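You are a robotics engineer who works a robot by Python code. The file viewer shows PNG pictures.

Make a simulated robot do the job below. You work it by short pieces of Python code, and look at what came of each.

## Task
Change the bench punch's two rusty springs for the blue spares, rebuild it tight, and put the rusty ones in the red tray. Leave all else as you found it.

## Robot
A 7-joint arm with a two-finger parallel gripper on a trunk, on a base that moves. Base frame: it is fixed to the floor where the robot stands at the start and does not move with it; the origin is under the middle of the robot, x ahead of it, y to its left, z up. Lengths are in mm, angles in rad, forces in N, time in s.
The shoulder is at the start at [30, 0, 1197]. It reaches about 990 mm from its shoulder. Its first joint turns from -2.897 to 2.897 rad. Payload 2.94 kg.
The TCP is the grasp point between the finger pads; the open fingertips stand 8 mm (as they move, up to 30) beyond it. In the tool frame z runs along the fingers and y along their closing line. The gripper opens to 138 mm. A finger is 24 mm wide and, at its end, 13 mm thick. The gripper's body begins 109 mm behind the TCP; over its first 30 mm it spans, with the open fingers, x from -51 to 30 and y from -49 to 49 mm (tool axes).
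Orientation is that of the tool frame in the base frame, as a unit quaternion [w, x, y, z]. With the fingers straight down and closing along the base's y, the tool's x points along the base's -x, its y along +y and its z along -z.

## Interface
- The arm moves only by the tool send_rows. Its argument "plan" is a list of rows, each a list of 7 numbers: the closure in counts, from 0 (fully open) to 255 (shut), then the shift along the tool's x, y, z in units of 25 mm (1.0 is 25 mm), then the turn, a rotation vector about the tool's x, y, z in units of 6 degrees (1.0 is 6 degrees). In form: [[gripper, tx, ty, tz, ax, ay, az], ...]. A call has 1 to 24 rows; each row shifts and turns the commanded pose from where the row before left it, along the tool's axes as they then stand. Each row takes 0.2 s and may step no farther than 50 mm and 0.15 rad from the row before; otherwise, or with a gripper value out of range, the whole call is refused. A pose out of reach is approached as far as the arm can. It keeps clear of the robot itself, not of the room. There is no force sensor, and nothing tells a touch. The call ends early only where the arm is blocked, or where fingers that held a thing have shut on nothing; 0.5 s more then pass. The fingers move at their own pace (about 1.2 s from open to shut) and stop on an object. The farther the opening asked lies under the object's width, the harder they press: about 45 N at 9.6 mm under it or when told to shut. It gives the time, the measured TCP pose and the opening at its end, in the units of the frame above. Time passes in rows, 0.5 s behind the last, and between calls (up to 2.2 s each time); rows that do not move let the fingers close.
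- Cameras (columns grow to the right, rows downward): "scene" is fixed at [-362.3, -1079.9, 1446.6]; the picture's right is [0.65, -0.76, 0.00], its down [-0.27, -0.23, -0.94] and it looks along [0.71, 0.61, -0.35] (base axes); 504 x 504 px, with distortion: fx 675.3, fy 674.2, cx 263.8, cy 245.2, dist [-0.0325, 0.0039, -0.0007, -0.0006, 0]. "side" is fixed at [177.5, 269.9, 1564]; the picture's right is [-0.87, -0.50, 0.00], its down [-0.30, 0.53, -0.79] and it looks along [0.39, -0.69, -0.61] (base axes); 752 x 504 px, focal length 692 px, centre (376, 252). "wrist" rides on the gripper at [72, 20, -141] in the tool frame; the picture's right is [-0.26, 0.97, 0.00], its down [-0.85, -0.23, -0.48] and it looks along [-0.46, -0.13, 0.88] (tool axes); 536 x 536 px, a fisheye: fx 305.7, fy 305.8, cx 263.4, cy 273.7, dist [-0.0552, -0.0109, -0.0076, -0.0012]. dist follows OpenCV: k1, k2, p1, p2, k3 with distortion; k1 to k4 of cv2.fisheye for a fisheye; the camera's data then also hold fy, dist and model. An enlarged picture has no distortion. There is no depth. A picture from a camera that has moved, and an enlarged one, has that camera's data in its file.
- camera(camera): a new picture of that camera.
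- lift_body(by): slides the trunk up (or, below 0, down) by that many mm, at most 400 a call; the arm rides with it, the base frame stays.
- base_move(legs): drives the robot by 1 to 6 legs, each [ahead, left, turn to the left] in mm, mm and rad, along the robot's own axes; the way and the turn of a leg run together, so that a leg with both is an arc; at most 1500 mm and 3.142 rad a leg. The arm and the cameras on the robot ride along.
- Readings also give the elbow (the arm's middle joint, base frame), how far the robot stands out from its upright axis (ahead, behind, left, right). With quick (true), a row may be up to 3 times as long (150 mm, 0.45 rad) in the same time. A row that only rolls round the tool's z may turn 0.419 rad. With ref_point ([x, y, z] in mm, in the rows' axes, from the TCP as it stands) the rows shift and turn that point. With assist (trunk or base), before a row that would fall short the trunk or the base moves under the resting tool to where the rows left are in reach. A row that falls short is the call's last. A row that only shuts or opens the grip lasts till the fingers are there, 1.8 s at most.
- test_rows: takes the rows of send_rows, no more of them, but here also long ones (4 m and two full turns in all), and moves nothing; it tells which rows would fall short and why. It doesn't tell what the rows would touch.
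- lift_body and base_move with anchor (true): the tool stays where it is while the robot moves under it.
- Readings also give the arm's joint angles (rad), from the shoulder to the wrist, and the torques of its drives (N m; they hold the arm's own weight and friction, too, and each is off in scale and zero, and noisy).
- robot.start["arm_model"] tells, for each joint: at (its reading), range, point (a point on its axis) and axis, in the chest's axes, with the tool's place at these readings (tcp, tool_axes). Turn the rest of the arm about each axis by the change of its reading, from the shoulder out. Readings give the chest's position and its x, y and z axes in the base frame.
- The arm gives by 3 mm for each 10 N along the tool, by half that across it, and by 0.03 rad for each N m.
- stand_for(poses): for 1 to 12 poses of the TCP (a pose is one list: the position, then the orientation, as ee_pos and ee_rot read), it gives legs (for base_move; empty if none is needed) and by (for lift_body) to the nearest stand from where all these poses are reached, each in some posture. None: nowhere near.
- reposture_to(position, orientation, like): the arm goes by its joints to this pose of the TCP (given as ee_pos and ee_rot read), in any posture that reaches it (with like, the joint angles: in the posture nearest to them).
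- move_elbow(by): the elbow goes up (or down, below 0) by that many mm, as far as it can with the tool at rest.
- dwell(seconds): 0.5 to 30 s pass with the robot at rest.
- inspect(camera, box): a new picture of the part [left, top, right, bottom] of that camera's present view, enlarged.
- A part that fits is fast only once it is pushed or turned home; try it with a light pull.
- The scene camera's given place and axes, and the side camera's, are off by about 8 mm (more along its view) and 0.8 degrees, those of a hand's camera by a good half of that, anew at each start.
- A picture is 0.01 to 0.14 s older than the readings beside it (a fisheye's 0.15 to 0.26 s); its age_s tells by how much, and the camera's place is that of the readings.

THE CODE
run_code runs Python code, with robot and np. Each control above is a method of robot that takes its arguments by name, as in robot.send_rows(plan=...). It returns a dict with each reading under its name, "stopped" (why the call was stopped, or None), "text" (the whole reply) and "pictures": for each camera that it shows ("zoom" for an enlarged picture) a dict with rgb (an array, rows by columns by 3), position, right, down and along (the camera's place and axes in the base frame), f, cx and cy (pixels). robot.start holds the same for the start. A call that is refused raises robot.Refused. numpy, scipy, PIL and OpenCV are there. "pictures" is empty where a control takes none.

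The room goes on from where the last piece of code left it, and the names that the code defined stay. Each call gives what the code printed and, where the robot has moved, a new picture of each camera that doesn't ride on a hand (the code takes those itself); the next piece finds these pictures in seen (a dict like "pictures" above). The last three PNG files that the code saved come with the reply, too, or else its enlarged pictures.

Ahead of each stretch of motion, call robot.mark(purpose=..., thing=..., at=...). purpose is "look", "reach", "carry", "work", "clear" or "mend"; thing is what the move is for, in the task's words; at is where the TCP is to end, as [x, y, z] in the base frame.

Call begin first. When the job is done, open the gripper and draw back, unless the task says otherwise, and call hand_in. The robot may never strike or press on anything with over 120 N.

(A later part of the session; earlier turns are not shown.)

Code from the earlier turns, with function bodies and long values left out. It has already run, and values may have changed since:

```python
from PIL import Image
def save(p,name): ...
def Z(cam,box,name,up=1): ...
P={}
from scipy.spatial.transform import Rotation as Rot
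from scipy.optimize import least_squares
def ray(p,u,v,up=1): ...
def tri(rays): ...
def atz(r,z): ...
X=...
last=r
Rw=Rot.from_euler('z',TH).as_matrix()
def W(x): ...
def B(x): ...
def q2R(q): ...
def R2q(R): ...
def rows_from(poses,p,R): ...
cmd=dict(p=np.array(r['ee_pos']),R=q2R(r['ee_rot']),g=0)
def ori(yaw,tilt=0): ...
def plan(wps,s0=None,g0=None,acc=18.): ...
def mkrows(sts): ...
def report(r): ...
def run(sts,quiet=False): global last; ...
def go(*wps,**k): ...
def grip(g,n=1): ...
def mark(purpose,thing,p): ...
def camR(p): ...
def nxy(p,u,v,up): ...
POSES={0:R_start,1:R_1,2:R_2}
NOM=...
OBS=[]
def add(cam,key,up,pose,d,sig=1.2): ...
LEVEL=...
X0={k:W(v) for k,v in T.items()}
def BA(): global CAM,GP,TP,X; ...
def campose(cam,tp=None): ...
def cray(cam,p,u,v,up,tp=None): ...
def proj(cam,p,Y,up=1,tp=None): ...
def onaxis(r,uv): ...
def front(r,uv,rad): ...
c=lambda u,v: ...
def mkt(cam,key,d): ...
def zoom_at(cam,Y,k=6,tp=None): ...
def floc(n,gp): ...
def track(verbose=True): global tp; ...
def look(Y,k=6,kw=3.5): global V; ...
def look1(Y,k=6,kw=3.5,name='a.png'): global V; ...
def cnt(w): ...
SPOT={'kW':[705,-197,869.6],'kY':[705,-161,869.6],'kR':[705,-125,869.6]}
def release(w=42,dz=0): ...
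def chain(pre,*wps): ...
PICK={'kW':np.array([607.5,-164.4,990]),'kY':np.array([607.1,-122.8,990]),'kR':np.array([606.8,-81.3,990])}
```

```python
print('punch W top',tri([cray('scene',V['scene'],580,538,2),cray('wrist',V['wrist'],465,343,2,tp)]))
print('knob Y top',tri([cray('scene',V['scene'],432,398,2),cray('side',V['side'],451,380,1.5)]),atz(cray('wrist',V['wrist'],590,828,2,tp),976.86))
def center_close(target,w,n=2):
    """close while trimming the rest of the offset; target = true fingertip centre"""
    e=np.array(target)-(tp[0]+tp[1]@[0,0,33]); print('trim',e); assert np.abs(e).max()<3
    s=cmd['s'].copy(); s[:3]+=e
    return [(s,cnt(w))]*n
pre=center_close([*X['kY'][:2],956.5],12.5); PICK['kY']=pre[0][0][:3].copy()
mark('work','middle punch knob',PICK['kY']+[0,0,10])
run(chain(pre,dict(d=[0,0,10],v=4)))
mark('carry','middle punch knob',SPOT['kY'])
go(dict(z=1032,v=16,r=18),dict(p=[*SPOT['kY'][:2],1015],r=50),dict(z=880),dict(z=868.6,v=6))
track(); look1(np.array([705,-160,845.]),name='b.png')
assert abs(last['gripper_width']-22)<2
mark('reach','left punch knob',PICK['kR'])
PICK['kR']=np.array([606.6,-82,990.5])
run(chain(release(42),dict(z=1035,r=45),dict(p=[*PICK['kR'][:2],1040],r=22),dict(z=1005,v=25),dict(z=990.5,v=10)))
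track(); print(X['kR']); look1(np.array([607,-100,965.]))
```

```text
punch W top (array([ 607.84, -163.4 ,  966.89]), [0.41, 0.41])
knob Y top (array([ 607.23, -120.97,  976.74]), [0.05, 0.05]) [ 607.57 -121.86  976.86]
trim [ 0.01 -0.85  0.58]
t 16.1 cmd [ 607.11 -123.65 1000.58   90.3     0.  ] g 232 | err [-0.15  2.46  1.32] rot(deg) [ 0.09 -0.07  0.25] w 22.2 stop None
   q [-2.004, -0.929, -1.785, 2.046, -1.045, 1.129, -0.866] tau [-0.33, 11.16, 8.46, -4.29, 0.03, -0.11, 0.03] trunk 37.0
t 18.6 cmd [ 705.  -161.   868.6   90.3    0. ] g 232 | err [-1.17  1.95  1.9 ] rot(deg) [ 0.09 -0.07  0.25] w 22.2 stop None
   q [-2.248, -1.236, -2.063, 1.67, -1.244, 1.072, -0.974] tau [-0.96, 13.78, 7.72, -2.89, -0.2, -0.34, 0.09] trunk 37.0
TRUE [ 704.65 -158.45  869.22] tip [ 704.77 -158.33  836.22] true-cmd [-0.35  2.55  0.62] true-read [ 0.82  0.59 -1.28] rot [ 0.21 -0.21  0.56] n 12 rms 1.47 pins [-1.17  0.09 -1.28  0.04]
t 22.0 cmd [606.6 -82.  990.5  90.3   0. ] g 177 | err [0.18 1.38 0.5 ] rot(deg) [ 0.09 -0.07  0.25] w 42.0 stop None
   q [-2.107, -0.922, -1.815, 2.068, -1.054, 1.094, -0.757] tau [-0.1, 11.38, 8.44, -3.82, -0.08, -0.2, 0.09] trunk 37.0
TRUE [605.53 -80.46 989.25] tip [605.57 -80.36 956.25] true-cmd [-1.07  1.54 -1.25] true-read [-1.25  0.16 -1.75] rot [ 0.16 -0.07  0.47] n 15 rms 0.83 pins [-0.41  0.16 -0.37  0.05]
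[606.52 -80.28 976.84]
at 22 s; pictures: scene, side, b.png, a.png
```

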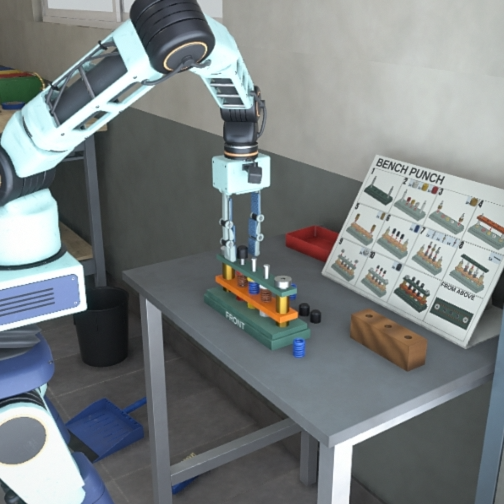

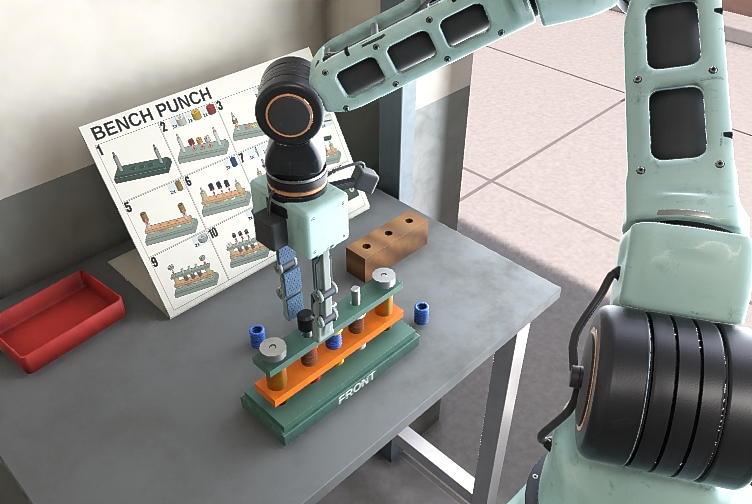

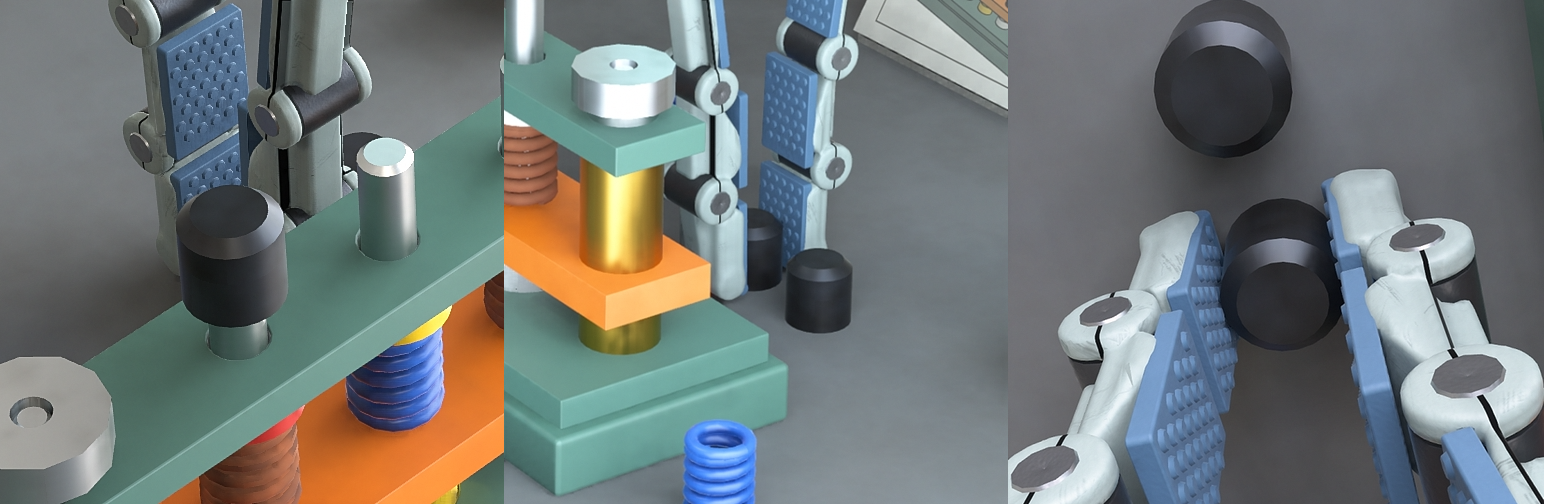

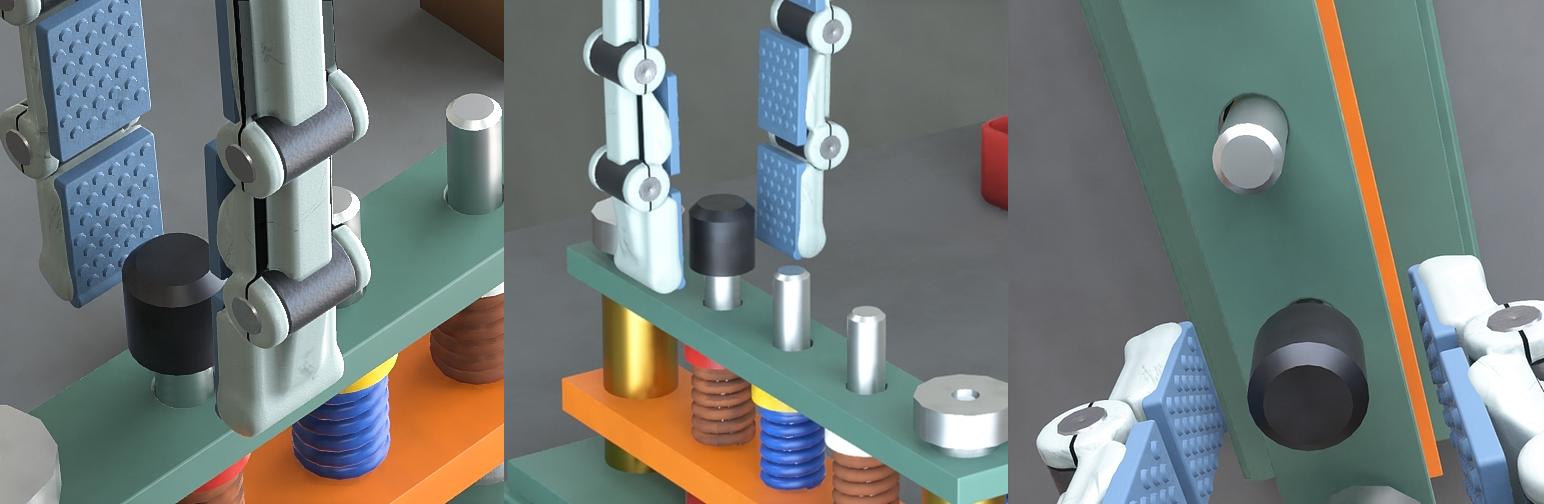

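```python
from scipy.ndimage import map_coordinates, gaussian_filter
def fitcircle(cam,p,C,rad,tp=None,rng=1.2,arc=(0,360),free_r=True,it=2,sm=.8,draw=None):
    """edge fit of a level circle (in the tool frame if cam is wrist and tp is None)"""
    C=np.array(C,float); im=gaussian_filter(p['rgb'].astype(float),(sm,sm,0)); an=np.radians(np.linspace(*arc,72,endpoint=False))
    for k in range(it):
        dr=np.linspace(-rng,rng,61); pts=[];wts=[]
        for a in an:
            Y=C+np.outer(rad+dr,[np.cos(a),np.sin(a),0]); uv=proj(cam,p,Y,1,tp)
            pr=np.array([map_coordinates(im[...,ch],[uv[:,1],uv[:,0]],order=1,mode='nearest') for ch in range(3)]).T
            gr=gaussian_filter(np.linalg.norm(np.gradient(pr,axis=0),axis=1),2); i=gr.argmax()
            if 0<i<60: pts.append(Y[i,:2]);wts.append(gr[i])
        pts=np.array(pts)
        s=least_squares(lambda x:np.r_[np.linalg.norm(pts-x[:2],axis=1)-(x[2] if free_r else rad),(x[2]-rad)*.01],[*C[:2],rad],loss='cauchy',f_scale=.12)
        C[:2]=s.x[:2]; rad=s.x[2] if free_r else rad; rng=max(rng/2,.5)
    return C,round(float(rad),2),round(float((np.abs(s.fun)<.2).sum()/72),2)
def nutfit(cam,p,C,tp=None):
    C=np.array(C,float); im=gaussian_filter(p['rgb'].astype(float),(.8,.8,0)); dr=np.linspace(14.3,16.8,61); pts=[]
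    for a in np.radians(np.arange(0,360,2.5)):
        Y=C+np.outer(dr,[np.cos(a),np.sin(a),0]); uv=proj(cam,p,Y,1,tp)
        pr=np.array([map_coordinates(im[...,ch],[uv[:,1],uv[:,0]],order=1,mode='nearest') for ch in range(3)]).T
        gr=gaussian_filter(np.linalg.norm(np.gradient(pr,axis=0),axis=1),2); i=gr.argmax()
        if 0<i<60: pts.append(Y[i,:2])
    pts=np.array(pts)
    def f(x):
        d=pts-x[:2]; a=(np.degrees(np.arctan2(d[:,1],d[:,0]))-x[3]+15)%30-15
        return np.linalg.norm(d,axis=1)*np.cos(np.radians(a))-x[2]
    s=min((least_squares(f,[*C[:2],15.4,a0],loss='cauchy',f_scale=.1) for a0 in(0,10,20)),key=lambda s:s.cost)
    return np.r_[s.x[:2],C[2]],round(s.x[2],2),round(s.x[3]%30,1),round(float((np.abs(s.fun)<.2).sum()/144),2)
for n in('nutL','nutR'): print(n,X[n],nutfit('side',P['s1'],X[n]),nutfit('scene',P['c1'],X[n]))
print(nutfit('wrist',P['w_2'],X['nutR'],TP[2]))
pre=center_close([*X['kR'][:2],956.5],12.5); PICK['kR']=pre[0][0][:3].copy()
mark('work','left punch knob',PICK['kR']+[0,0,10])
run(chain(pre,dict(d=[0,0,10],v=4)))
SPOT['kR'][2]=869.2
mark('carry','left punch knob',SPOT['kR'])
go(dict(z=1032,v=16,r=18),dict(p=[*SPOT['kR'][:2],1015],r=50),dict(z=880),dict(z=869.2,v=6))
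track(); look1(np.array([705,-125,845.]),name='b.png')
assert abs(last['gripper_width']-22)<2
mark('reach','left nut',[606.9,-27.9,996])
run(chain(release(44),dict(z=905,v=25,r=8),dict(z=1040,yaw=10,r=45,w=8.5),dict(p=[606.9,-27.9,1035],yaw=-85,r=22,w=8.5),dict(z=996,yaw=-104.9,v=25,w=8.5),))
tp=(cmd['s'][:3]+[-.7,1.5,-1.2],Rw.T@q2R(last['ee_rot'])); look1(X['nutL'])
```

```text
nutL [606.26 -26.37 957.32] (array([606.23, -26.22, 957.32]), np.float64(15.57), np.float64(15.8), 0.8) (array([606.33, -25.92, 957.32]), np.float64(15.58), np.float64(14.8), 0.66)
nutR [ 608.13 -216.19  957.35] (array([ 608.52, -216.23,  957.35]), np.float64(15.5), np.float64(15.3), 0.8) (array([ 608.31, -215.9 ,  957.35]), np.float64(15.58), np.float64(15.2), 0.67)
(array([ 608.19, -216.2 ,  957.35]), np.float64(15.36), np.float64(15.7), 0.76)
trim [0.95 0.09 0.25]
t 23.3 cmd [ 607.55  -81.91 1000.75   90.3     0.  ] g 232 | err [ 0.21 -0.41  0.25] rot(deg) [ 0.09 -0.07  0.25] w 22.1 stop None
   q [-2.098, -0.909, -1.792, 2.059, -1.033, 1.112, -0.771] tau [0.54, 11.16, 8.55, -4.68, 0.0, -0.02, 0.04] trunk 37.0
t 25.8 cmd [ 705.  -125.   869.2   90.3    0. ] g 232 | err [-0.69  0.29  1.1 ] rot(deg) [ 0.09 -0.07  0.25] w 22.1 stop None
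   q [-2.311, -1.222, -2.072, 1.691, -1.239, 1.058, -0.899] tau [-0.99, 14.75, 8.67, -2.97, -0.22, -0.25, 0.03] trunk 37.0
TRUE [ 704.55 -123.14  869.03] tip [ 704.55 -123.05  836.03] true-cmd [-0.45  1.86 -0.17] true-read [ 0.23  1.57 -1.27] rot [ 0.16 -0.01  0.52] n 11 rms 1.07 pins [-0.92 -0.93 -0.37 -0.12]
t 29.5 cmd [ 691.96 -112.09 1033.46    0.87    0.  ] g 174 | err [-0.63  1.57  0.24] rot(deg) [-0.07 -0.36 -0.21] w 44.2 stop None
   q [-2.306, -0.789, -2.068, 1.721, -0.771, 1.11, 0.468] tau [-0.46, 12.84, 7.17, -5.68, -0.12, -0.15, 0.03] trunk 37.0
t 32.9 cmd [ 606.9  -27.9  996.  -104.9    0. ] g 174 | err [-1.16  0.9   1.2 ] rot(deg) [ 0.08  0.08 -0.1 ] w 44.2 stop None
   q [-2.435, -0.6, -2.168, 2.058, -0.675, 0.841, 2.498] tau [-0.05, 10.8, 5.65, -5.79, -0.04, -0.13, -0.01] trunk 37.0
at 33 s; pictures: scene, side, b.png, a.png
```

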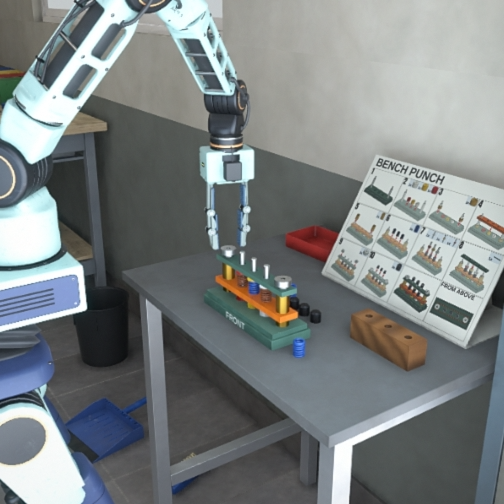

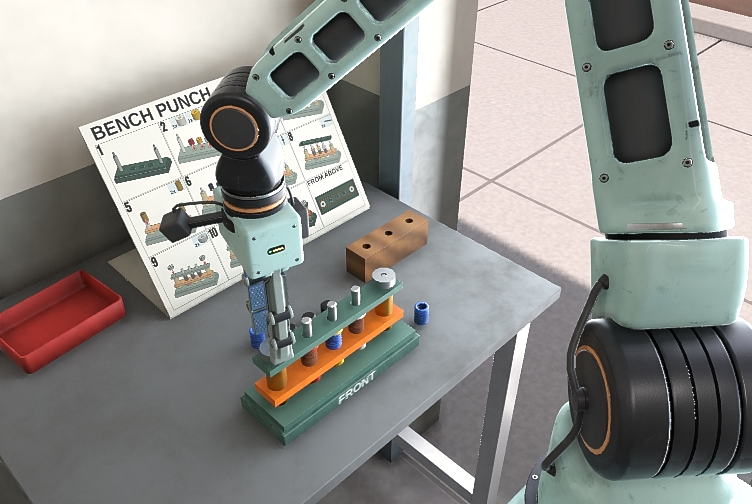

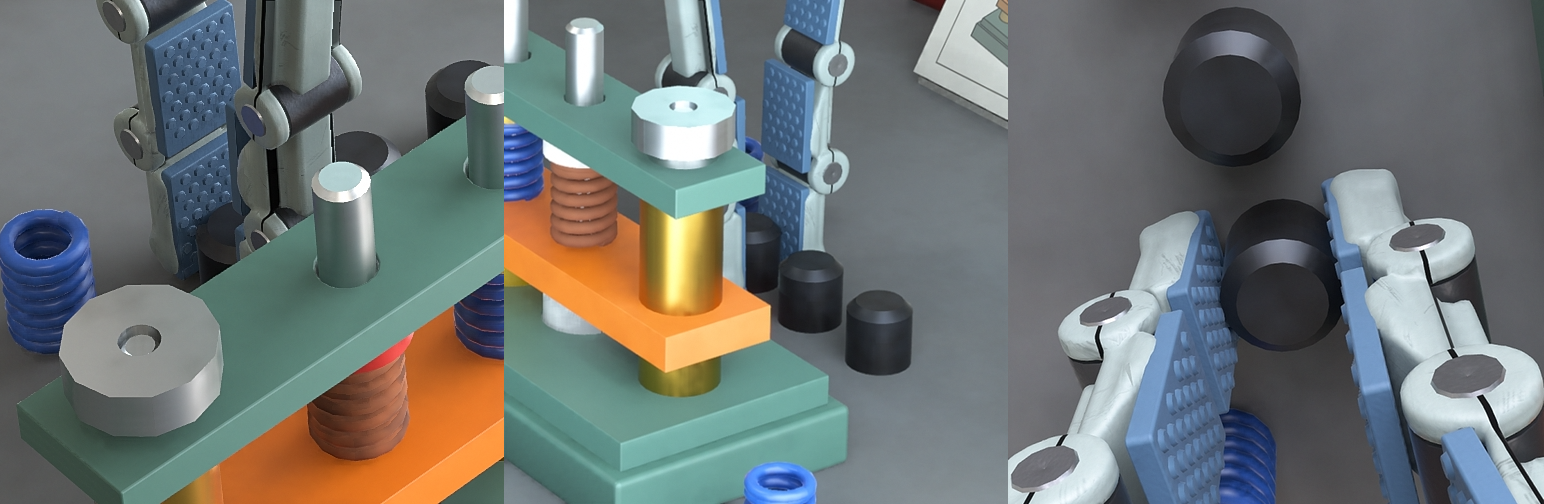

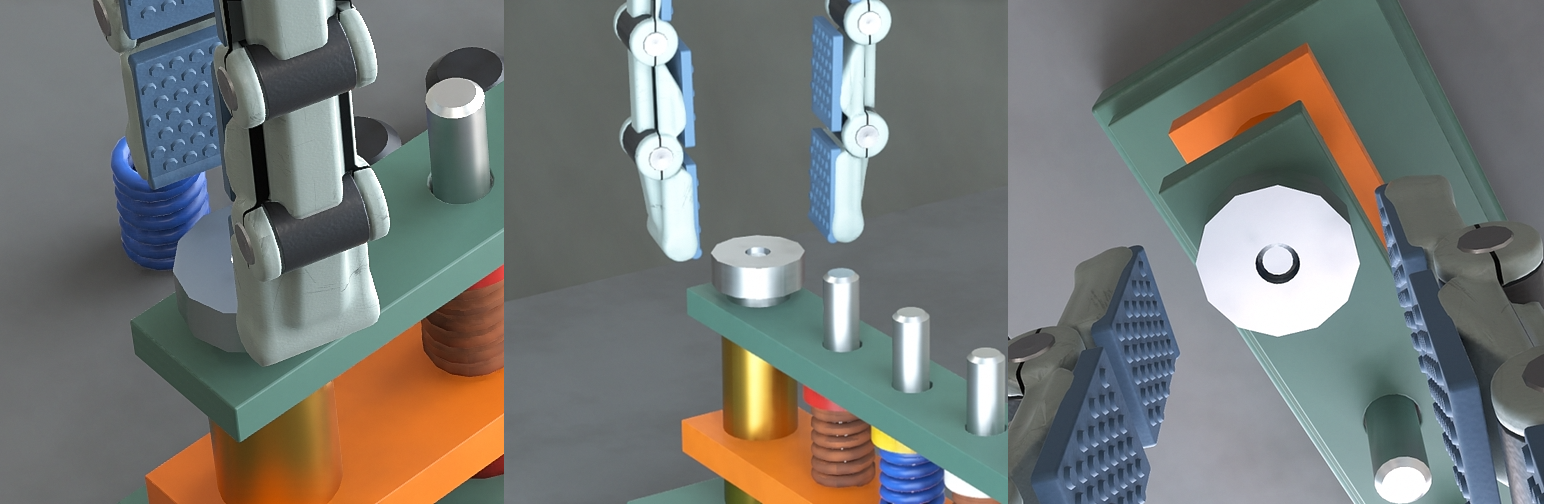

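```python
POSES[3]=dict(last)
print(nutfit('wrist',V['wrist'],X['nutL'],tp))
def up(p,name,k):
    im=Image.fromarray(p['rgb']); im.resize((int(im.width*k),int(im.height*k)),Image.LANCZOS).save(name)
P['s_3']=zoom_at('side',tp[0]+tp[1]@[0,-48,-140]); P['c_3']=zoom_at('scene',tp[0]+tp[1]@[0,0,-10]); P['w_3']=zoom_at('wrist',X['nutL']+[0,-15,0],2.6,tp)
up(P['s_3'],'a.png',2);up(P['c_3'],'b.png',2);up(P['w_3'],'c.png',2)
print(proj('side',P['s_3'],[tp[0]+tp[1]@floc(('S',a,-1,b),GP) for a in(1,-1) for b in(0,1)],2))
```

```text
(array([606.46, -26.99, 957.32]), np.float64(15.6), np.float64(15.8), 0.99)
[[ 493.6   370.32]
 [ 545.75  777.74]
 [ 976.27  221.3 ]
 [1009.57  624.66]]
at 33 s; pictures: a.png, b.png, c.png
```

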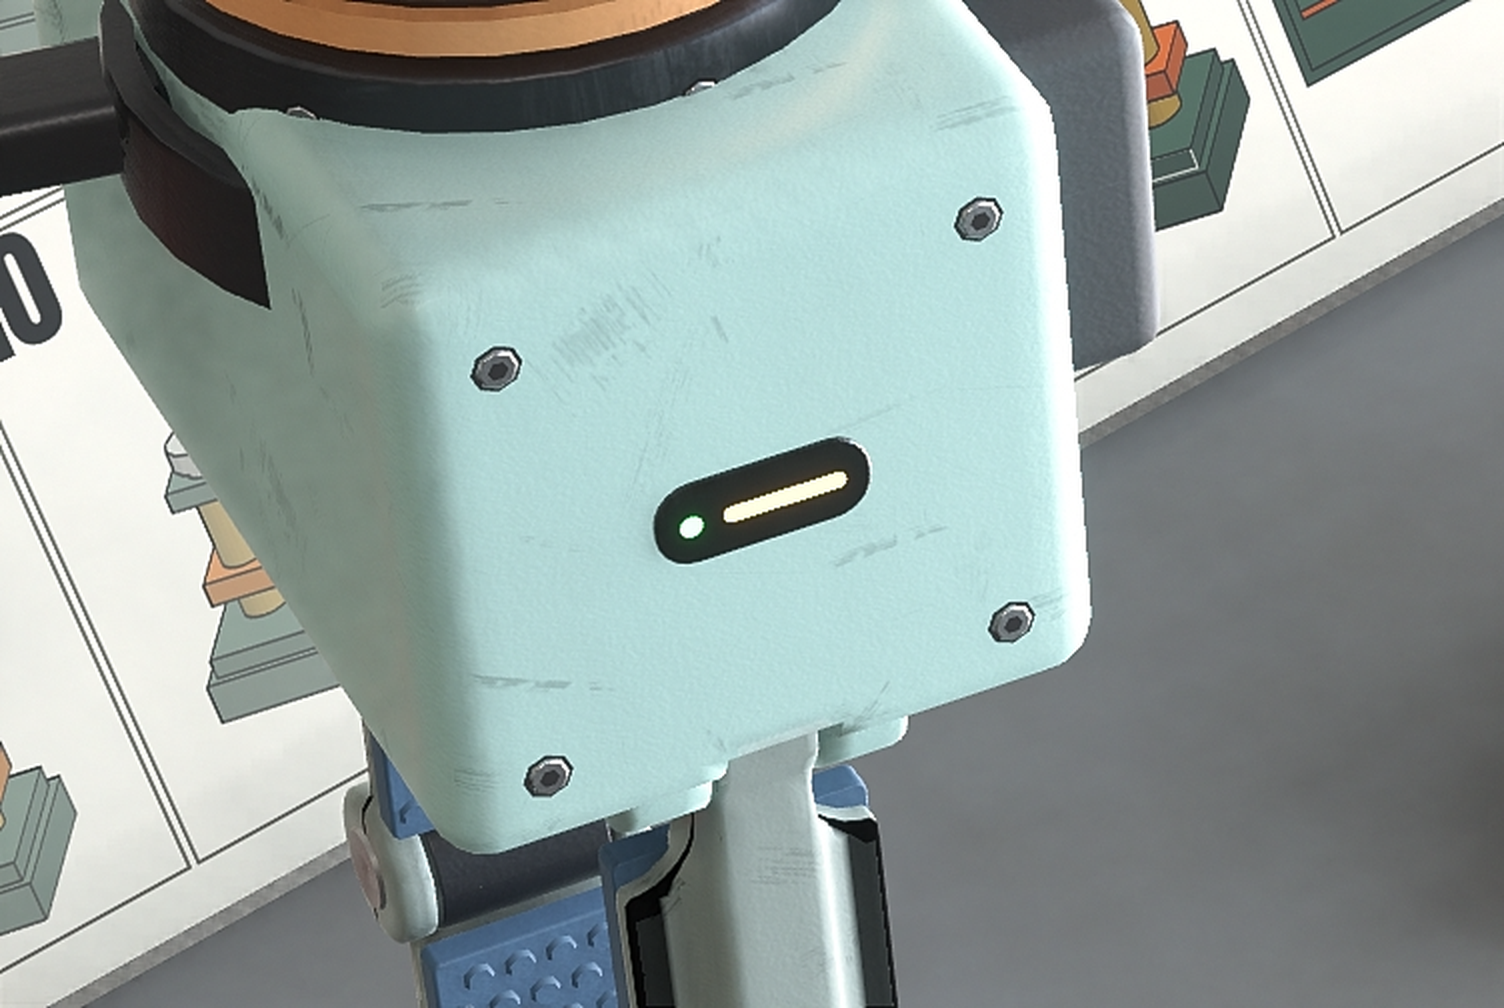

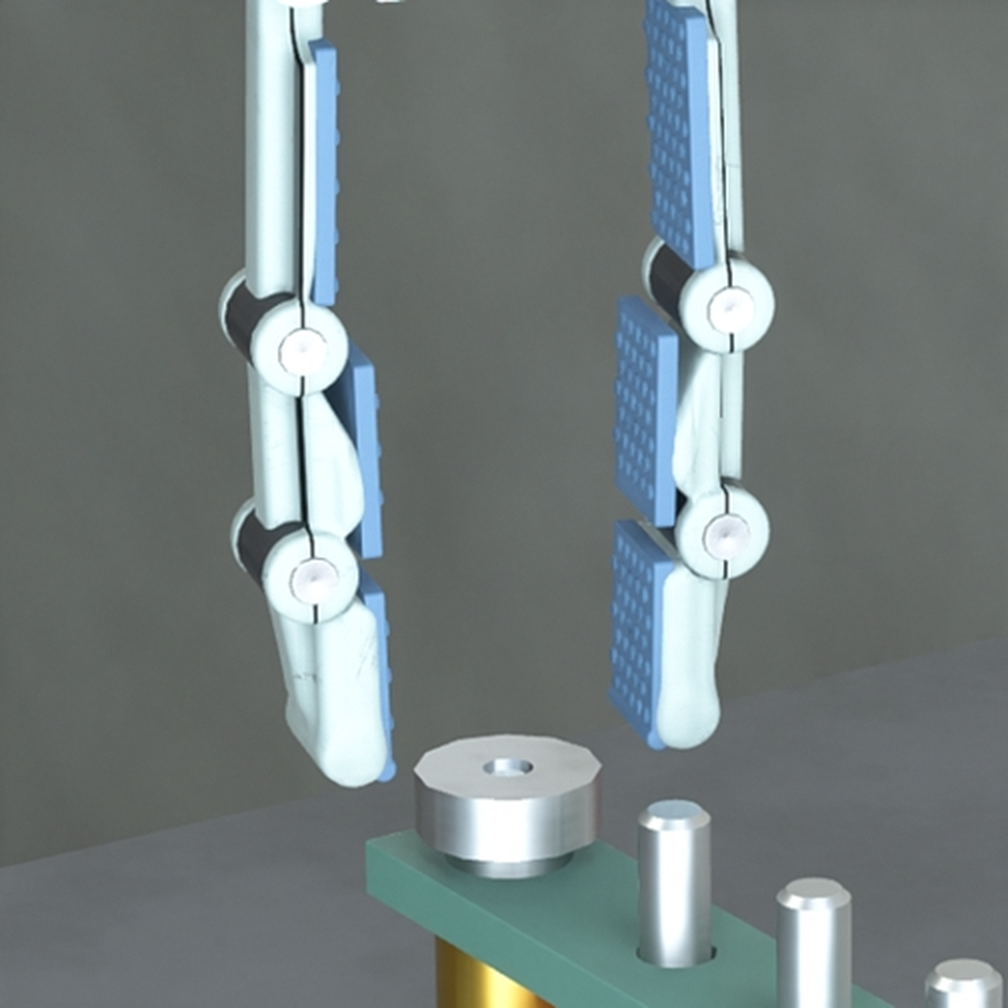

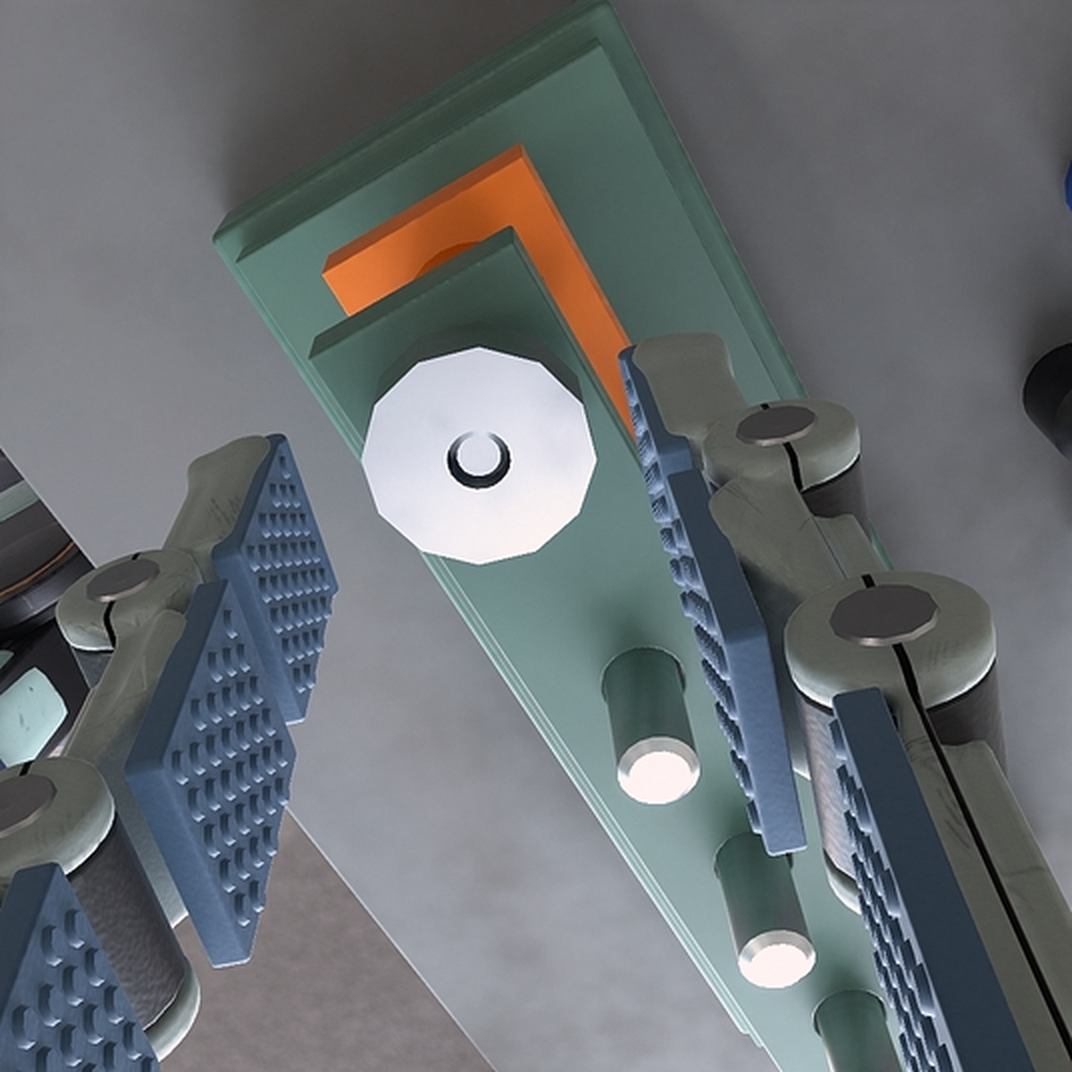

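```python
OBS[:]=[o for o in OBS if o[2] not in('nutL','nutR')]
def addnut(cam,key,n,pose,tp_=None):
    C=nutfit(cam,P[key],X[n],tp_); C=nutfit(cam,P[key],C[0],tp_); uv=proj(cam,P[key],C[0],1,tp_)[0]; add(cam,key,1,pose,{n:uv},.35); print(key,n,C)
for n in('nutL','nutR'): addnut('side','s1',n,None); addnut('scene','c1',n,None)
addnut('wrist','w_2','nutR',2,TP[2]); addnut('wrist','w_3','nutL',3,tp); addnut('scene','c_3','nutL',None)
add('side','s_3',2,3,{('S',1,-1,0):(498,371),('S',1,-1,1):(550,777),('S',-1,-1,0):(980,220),('S',-1,-1,1):(1013,624)})
add('scene','c_3',2,3,{('P',-1,-1,0):(304,351),('P',-1,-1,1):(315,581),('P',-1,1,0):(731,308),('P',-1,1,1):(727,535),'pR':(674,808),'pY':(814,887)})
add('wrist','w_3',2,3,{('P',1,1,1):(777,424),('P',1,1,0):(884,612),('P',1,-1,1):(122,579),'pR':(659,777),'pY':(778,965),'tp_FL':(309,359),'or_FL':(322,275),'b2_FL':(237,262)})
P['s_3f']=V['side']; add('side','s_3f',1,None,{'pR':(124+455,93)},.8)
X0['pR']=X['kR']-[0,0,10];X0['pY']=X['kY']-[0,0,10]
def BA(freef=True):
    global CAM,X,GP,TP,FS
    names=sorted({o[2] for o in OBS if isinstance(o[2],str)}); pk=sorted({o[1] for o in OBS if o[1] is not None})
    def unpack(x):
        cam={};i=0
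        for c in NOM: cam[c]=(NOM[c][0]+x[i:i+3],NOM[c][1]@Rot.from_rotvec(x[i+3:i+6]/1000).as_matrix()); i+=6
        tp={}
        for k in pk: tp[k]=(W(POSES[k]['ee_pos'])+x[i:i+3],Rot.from_rotvec(x[i+3:i+6]/1000).as_matrix()@Rw.T@q2R(POSES[k]['ee_rot'])); i+=6
        gp=np.array([23,49,-160,-118,14,35,-42,14,35,-4.])+x[i:i+10]; i+=10
        return cam,tp,gp,{n:X0[n]+x[i+3*j:i+3*j+3] for j,n in enumerate(names)}
    def res(x):
        cam,tp,gp,XX=unpack(x);out=[]
        for c,k,n,xy,wt in OBS:
            if isinstance(n,str): Y=XX[n]
            else:
                g2=gp.copy(); g2[[5,8]]+=(POSES[k]['gripper_width']-45.8)/2*1.06
                Y=tp[k][0]+tp[k][1]@floc(n,g2)
            if c=='wrist': Y=tp[k][1].T@(Y-tp[k][0])
            Y=cam[c][1].T@(Y-cam[c][0]); out+=list((Y[:2]/Y[2]*(1+x[-1]/1000*(c=='wrist'))-xy)*wt)
        out+=list(x[:18]/np.array([8]*3+[12]*3+[8]*3+[12]*3+[4]*3+[8]*3))
        out+=list(x[18:18+6*len(pk)]/np.tile([.7]*3+[1.5]*3,len(pk)))
        out+=[(XX[a][2]-XX[b][2])/.15 for a,b in LEVEL]+list((XX['w_FR']-XX['w0_FR'])[:2]/.15)+[x[-1]/(10 if freef else .01)]
        return np.array(out)
    s=least_squares(res,np.zeros(18+6*len(pk)+10+3*len(names)+1),loss='soft_l1',f_scale=2)
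    CAM,TP,GP,X=unpack(s.x); rr=s.fun[:2*len(OBS)].reshape(-1,2);FS=s.x[-1]
    print('rms',np.sqrt((rr**2).mean()),'f',FS,[(o[:3],e) for o,e in zip(OBS,rr) if np.abs(e).max()>2]); print(s.x[:18+6*len(pk)].reshape(-1,6),GP)
BA();BA(False)
for k in X: print(k,X[k])
print(TP[3][0],TP[3][0]+TP[3][1]@[0,0,33],np.degrees(Rot.from_matrix(TP[3][1]@cmd['R'].T@Rw).as_rotvec()))
```

```text
s1 nutL (array([606.2 , -26.22, 957.32]), np.float64(15.57), np.float64(15.8), 0.81)
c1 nutL (array([606.3 , -26.01, 957.32]), np.float64(15.58), np.float64(15.4), 0.62)
s1 nutR (array([ 608.49, -216.21,  957.35]), np.float64(15.5), np.float64(15.6), 0.81)
c1 nutR (array([ 608.3 , -215.92,  957.35]), np.float64(15.57), np.float64(15.9), 0.72)
w_2 nutR (array([ 608.18, -216.21,  957.35]), np.float64(15.36), np.float64(15.7), 0.76)
w_3 nutL (array([606.44, -26.95, 957.32]), np.float64(15.61), np.float64(15.7), 1.0)
c_3 nutL (array([606.34, -26.02, 957.32]), np.float64(15.56), np.float64(15.6), 0.76)
rms 0.7868174250836635 f -5.186782865495596 [(('scene', None, 'kR'), array([2.45, 0.68])), (('wrist', 2, ('P', 1, 1, 0)), array([-2.53, -1.81])), (('wrist', 2, 'kR'), array([0.85, 4.55])), (('wrist', 1, 'sp1'), array([2.03, 1.55])), (('scene', 3, ('P', -1, -1, 0)), array([-2.1 ,  0.71])), (('side', None, 'pR'), array([-0.2 , -2.35]))]
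[[10.52  2.98  6.25 -4.56 -2.54 -3.65]
 [ 7.84 -9.21 -8.66  0.69  0.48 -7.61]
 [ 0.37  1.28 -0.44 10.96  4.83 -9.99]
 [ 0.07  0.08 -0.01  0.17  0.4  -0.83]
 [-0.66  0.81  0.64  1.56  0.01  0.67]
 [ 0.27 -1.21  0.45 -0.12 -0.65  0.88]
 [ 0.14  0.18 -1.4   0.15 -0.95  0.82]] [  21.01   47.86 -162.64 -120.57   12.78   37.93  -45.59   12.82   36.95   -5.55]
rms 0.795773386047269 f -5.168753369864297e-05 [(('scene', None, 'kR'), array([2.38, 0.69])), (('wrist', 2, ('P', 1, 1, 0)), array([-2.9 , -1.78])), (('wrist', 2, 'kR'), array([0.83, 4.56])), (('wrist', 1, 'sp1'), array([2.25, 1.15])), (('scene', 3, ('P', -1, -1, 0)), array([-2.29,  0.76])), (('side', None, 'pR'), array([-0.21, -2.37]))]
[[ 10.24   2.85   5.97  -4.97  -2.38  -3.36]
 [  7.8   -9.47  -9.16   0.25   0.27  -7.88]
 [  1.01   1.31  -0.59  10.25   5.4  -10.03]
 [  0.03   0.1    0.1    0.37   0.27  -0.74]
 [ -0.62   0.9    0.71   1.6   -0.25   0.64]
 [  0.26  -1.3    0.34  -0.33  -0.61   0.88]
 [  0.16   0.14  -1.55   0.48  -0.92   0.89]] [  21.02   47.83 -161.93 -119.84   12.84   37.98  -44.88   12.89   36.99   -4.8 ]
b2_FL [565.99  -3.01 865.44]
b2_FR [ 568.07 -241.74  865.44]
h1 [ 738.61 -310.92  885.18]
h2 [ 738.98 -360.78  885.21]
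h3 [ 739.41 -410.71  885.14]
kR [606.62 -81.28 977.66]
kW [ 607.37 -164.26  977.72]
kY [ 606.95 -122.84  977.66]
nutL [606.17 -27.35 958.38]
nutR [ 607.72 -217.01  958.37]
or_FL [585.89  -7.73 893.63]
or_FR [ 587.91 -236.84  893.62]
pR [606.3  -80.35 967.79]
pY [ 606.72 -122.12  967.85]
sp1 [ 595.91 -285.51  865.02]
tp_FL [589.28  -7.88 942.09]
tp_FR [ 590.92 -236.89  942.08]
w0_FR [ 717.83 -435.96  835.52]
w_BL [ 759.99 -286.1   885.07]
w_BR [ 761.16 -435.64  885.09]
w_FL [ 716.55 -286.83  885.11]
w_FR [ 717.83 -435.92  885.11]
[605.9  -26.86 995.65] [605.88 -26.8  962.65] [ 0.11  0.03 -0.05]
at 33 s; pictures: none, as the robot has not moved
```

```python
ZT=835.4
NL=X['nutL'].copy();NR=X['nutR'].copy();CEN=(NL+NR)/2
def nut_in_hand(ztool,g=(0,0),name=None):
    p=zoom_at('wrist',np.array([0,0,ztool]),4,None)
    C=nutfit('wrist',p,[*g,ztool]);C=nutfit('wrist',p,C[0]);C=nutfit('wrist',p,C[0])
    if name: up(p,name,2)
    Rt=Rw.T@cmd['R']; print('nut in tool',C,'-> work offset',(Rt@np.r_[C[0][:2],0])[:2]); return C
def roll(to,dz=0,step=20,s0=None,g=None):
    s0=cmd['s'].copy() if s0 is None else s0; g=cmd['g'] if g is None else g
    n=int(np.ceil(abs(to-s0[3])/step))+1; wv=np.r_[.5,np.ones(n-2),.5]; f=np.cumsum(wv)/wv.sum(); out=[]
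    for t in f:
        s=s0.copy(); s[3]+=(to-s0[3])*t; s[2]+=dz*t; out.append((s,g))
    return out
mark('reach','left nut',[607.2,-28.45,978.6])
pre=plan([dict(p=[607.2,-28.45,978.6],yaw=-104.4,v=9)])
run(pre+[(pre[-1][0],cnt(21))])
nut_in_hand(19.9)
mark('work','left nut',cmd['s'])
try: run(roll(15.6,.5,step=15))
except robot.Refused as e: print(e); run(roll(15.6,0,step=15))
nut_in_hand(19.9)
def guess():
    global tp
    tp=(cmd['s'][:3]+[-1,1,-.4],Rw.T@q2R(last['ee_rot'])); return tp
guess(); look(NL)
```

```text
t 34.5 cmd [ 607.2   -28.45  978.6  -104.4     0.  ] g 216 | err [-0.5   1.71  0.7 ] rot(deg) [ 0.08 -0.08 -0.25] w 31.0 stop None
   q [-2.461, -0.632, -2.203, 2.066, -0.717, 0.808, 2.519] tau [-0.59, 10.35, 5.58, -5.17, 0.11, 0.19, 0.01] trunk 37.0
nut in tool (array([ 0.48, -0.14, 19.9 ]), np.float64(15.52), np.float64(29.8), 0.98) -> work offset [-0.02  0.5 ]
t 36.7 cmd [607.2  -28.45 979.1   15.6    0.  ] g 216 | err [0.63 2.12 1.5 ] rot(deg) [ 0.03 -0.11  0.23] w 31.0 stop None
   q [-2.253, -0.937, -1.838, 2.066, -1.077, 1.08, 0.686] tau [0.56, 11.56, 7.13, -4.0, -0.15, 0.81, 0.07] trunk 37.0
nut in tool (array([ 0.41, -0.11, 19.9 ]), np.float64(15.48), np.float64(29.5), 0.83) -> work offset [-0.37 -0.22]
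at 37 s; pictures: scene, side, a.png, b.png, c.png
```

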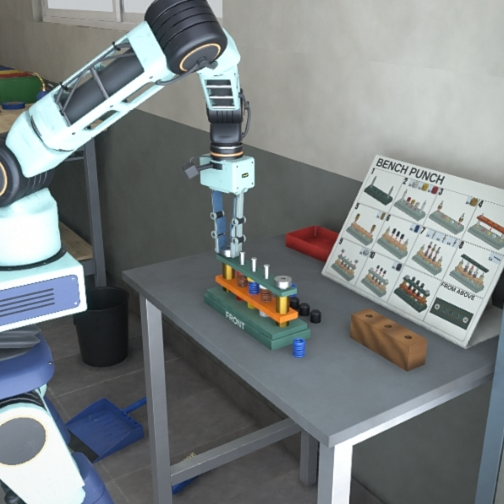

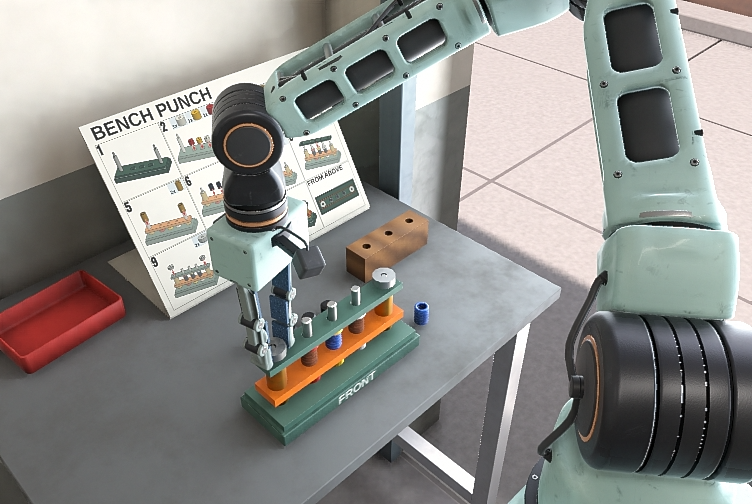

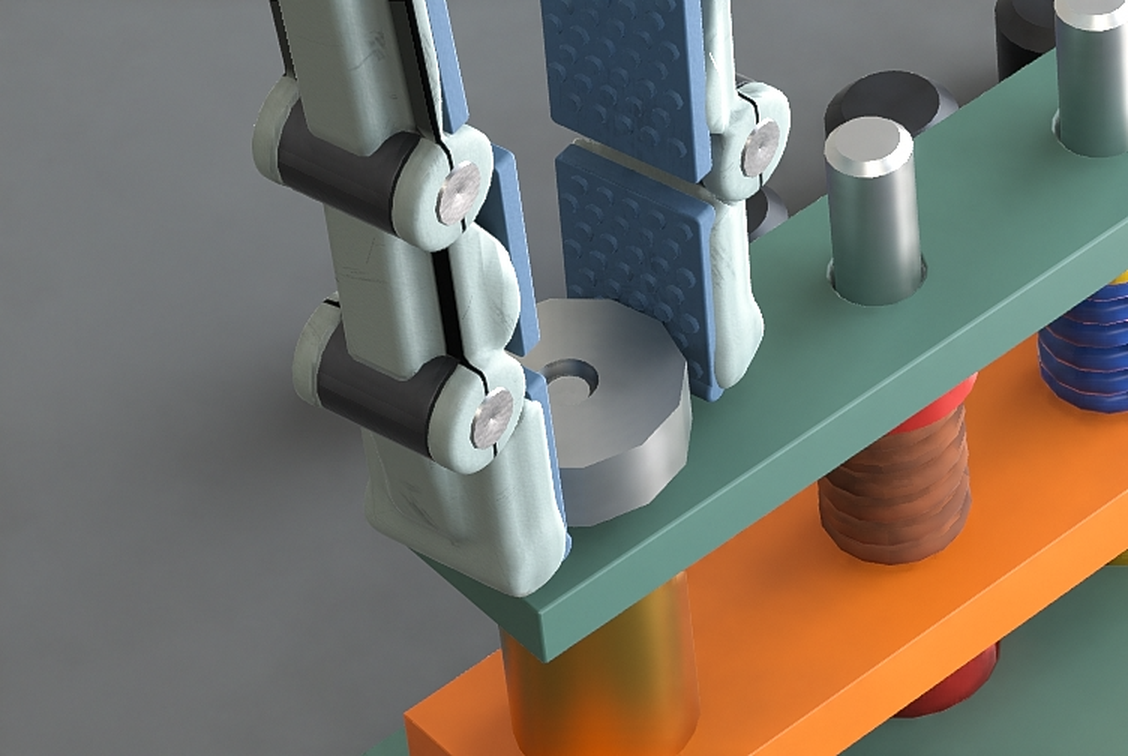

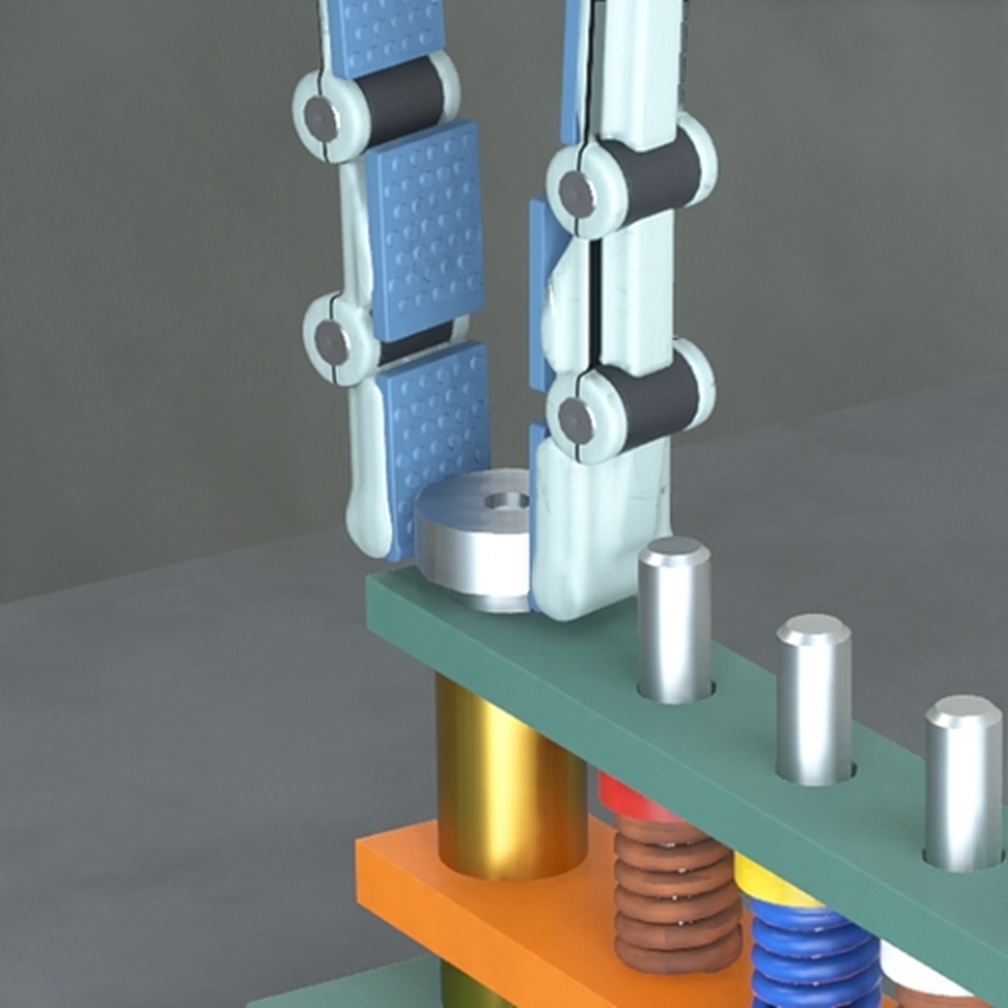

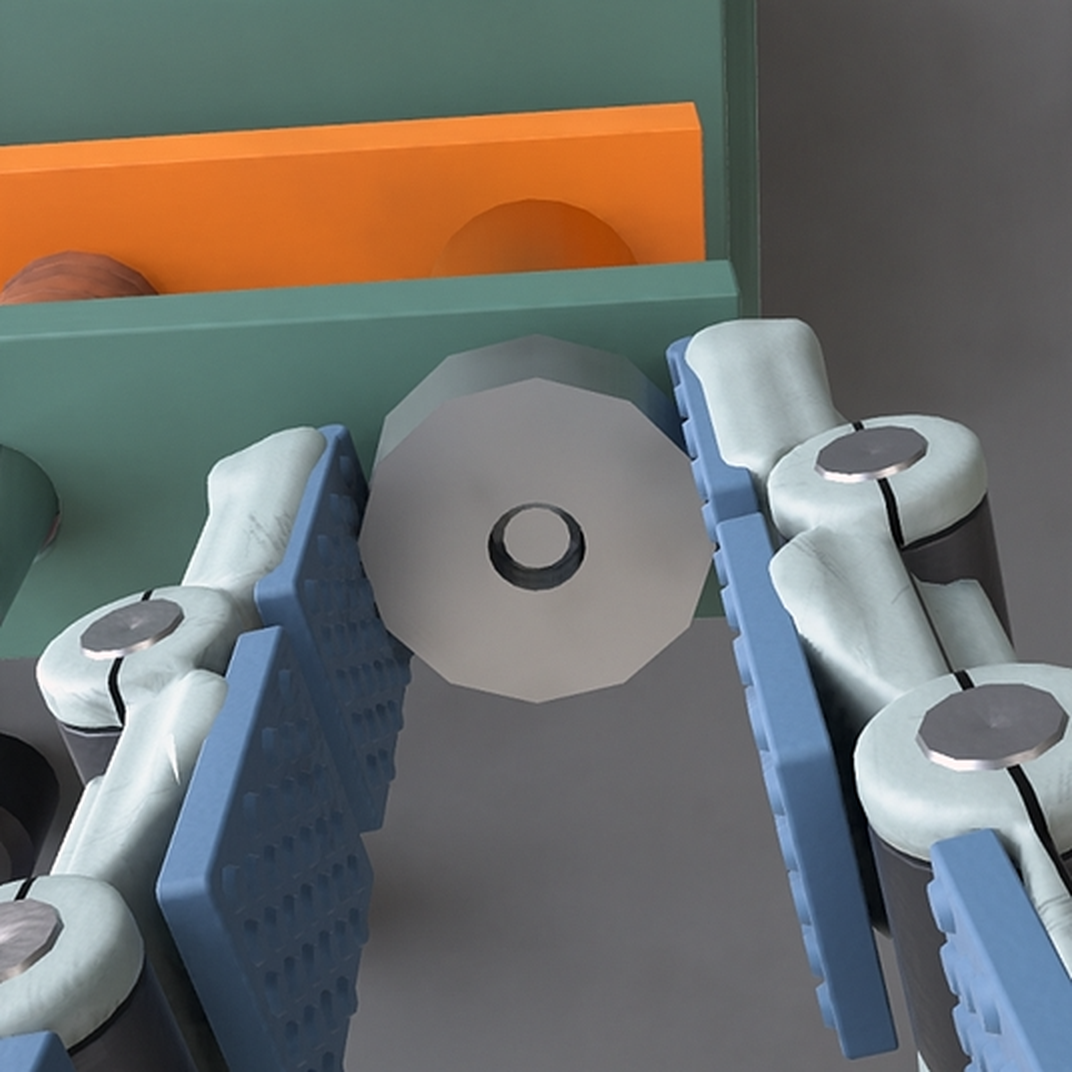

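```python
def nut_z(N,z,verbose=True):
    out=[];rs=[]
    for cam in('scene','side'):
        p=zoom_at(cam,np.r_[N[:2],z]); best=None
        for dz in(-1.6,-.8,0,.8,1.6):
            C=nutfit(cam,p,[*N[:2],z+dz]); C=nutfit(cam,p,C[0])
            if best is None or C[3]>best[3]: best=C
        d=best[0]-CAM[cam][0]; r_=(CAM[cam][0],d/np.linalg.norm(d)); rs.append(r_); out.append((float(onaxis(r_,N)[0]),onaxis(r_,N)[1],float(best[1]),float(best[2]),best[3]))
    if verbose: print('nut z,lat,r,ang,q',out,'tri',tri(rs)[0]-N)
    return out
nut_z(NL,958.8)
run(roll(195.6,.6,step=22))
nut_z(NL,959.4); nut_in_hand(19.9)
guess(); look1(NL)
```

```text
nut z,lat,r,ang,q [(958.83, 0.01, 15.39, 16.0, 0.4), (958.52, 0.11, 15.49, 14.8, 0.59)] tri [0.01 0.16 0.33]
t 39.0 cmd [607.2  -28.45 979.7  195.6    0.  ] g 216 | err [ 0.76  2.05 -0.3 ] rot(deg) [0.22 0.06 0.11] w 29.5 stop None
   q [-2.204, -1.164, -1.672, 2.063, -1.246, 1.295, -2.36] tau [0.6, 12.62, 8.82, -2.49, -0.39, 0.86, 0.04] trunk 37.0
nut z,lat,r,ang,q [(959.48, 0.25, 15.33, 20.9, 0.28), (959.15, -0.02, 15.39, 20.8, 0.48)] tri [-0.23  0.14  1.08]
nut in tool (array([-0.61, -0.2 , 19.9 ]), np.float64(15.5), np.float64(23.8), 0.79) -> work offset [-0.64  0.03]
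at 39 s; pictures: scene, side, a.png
```

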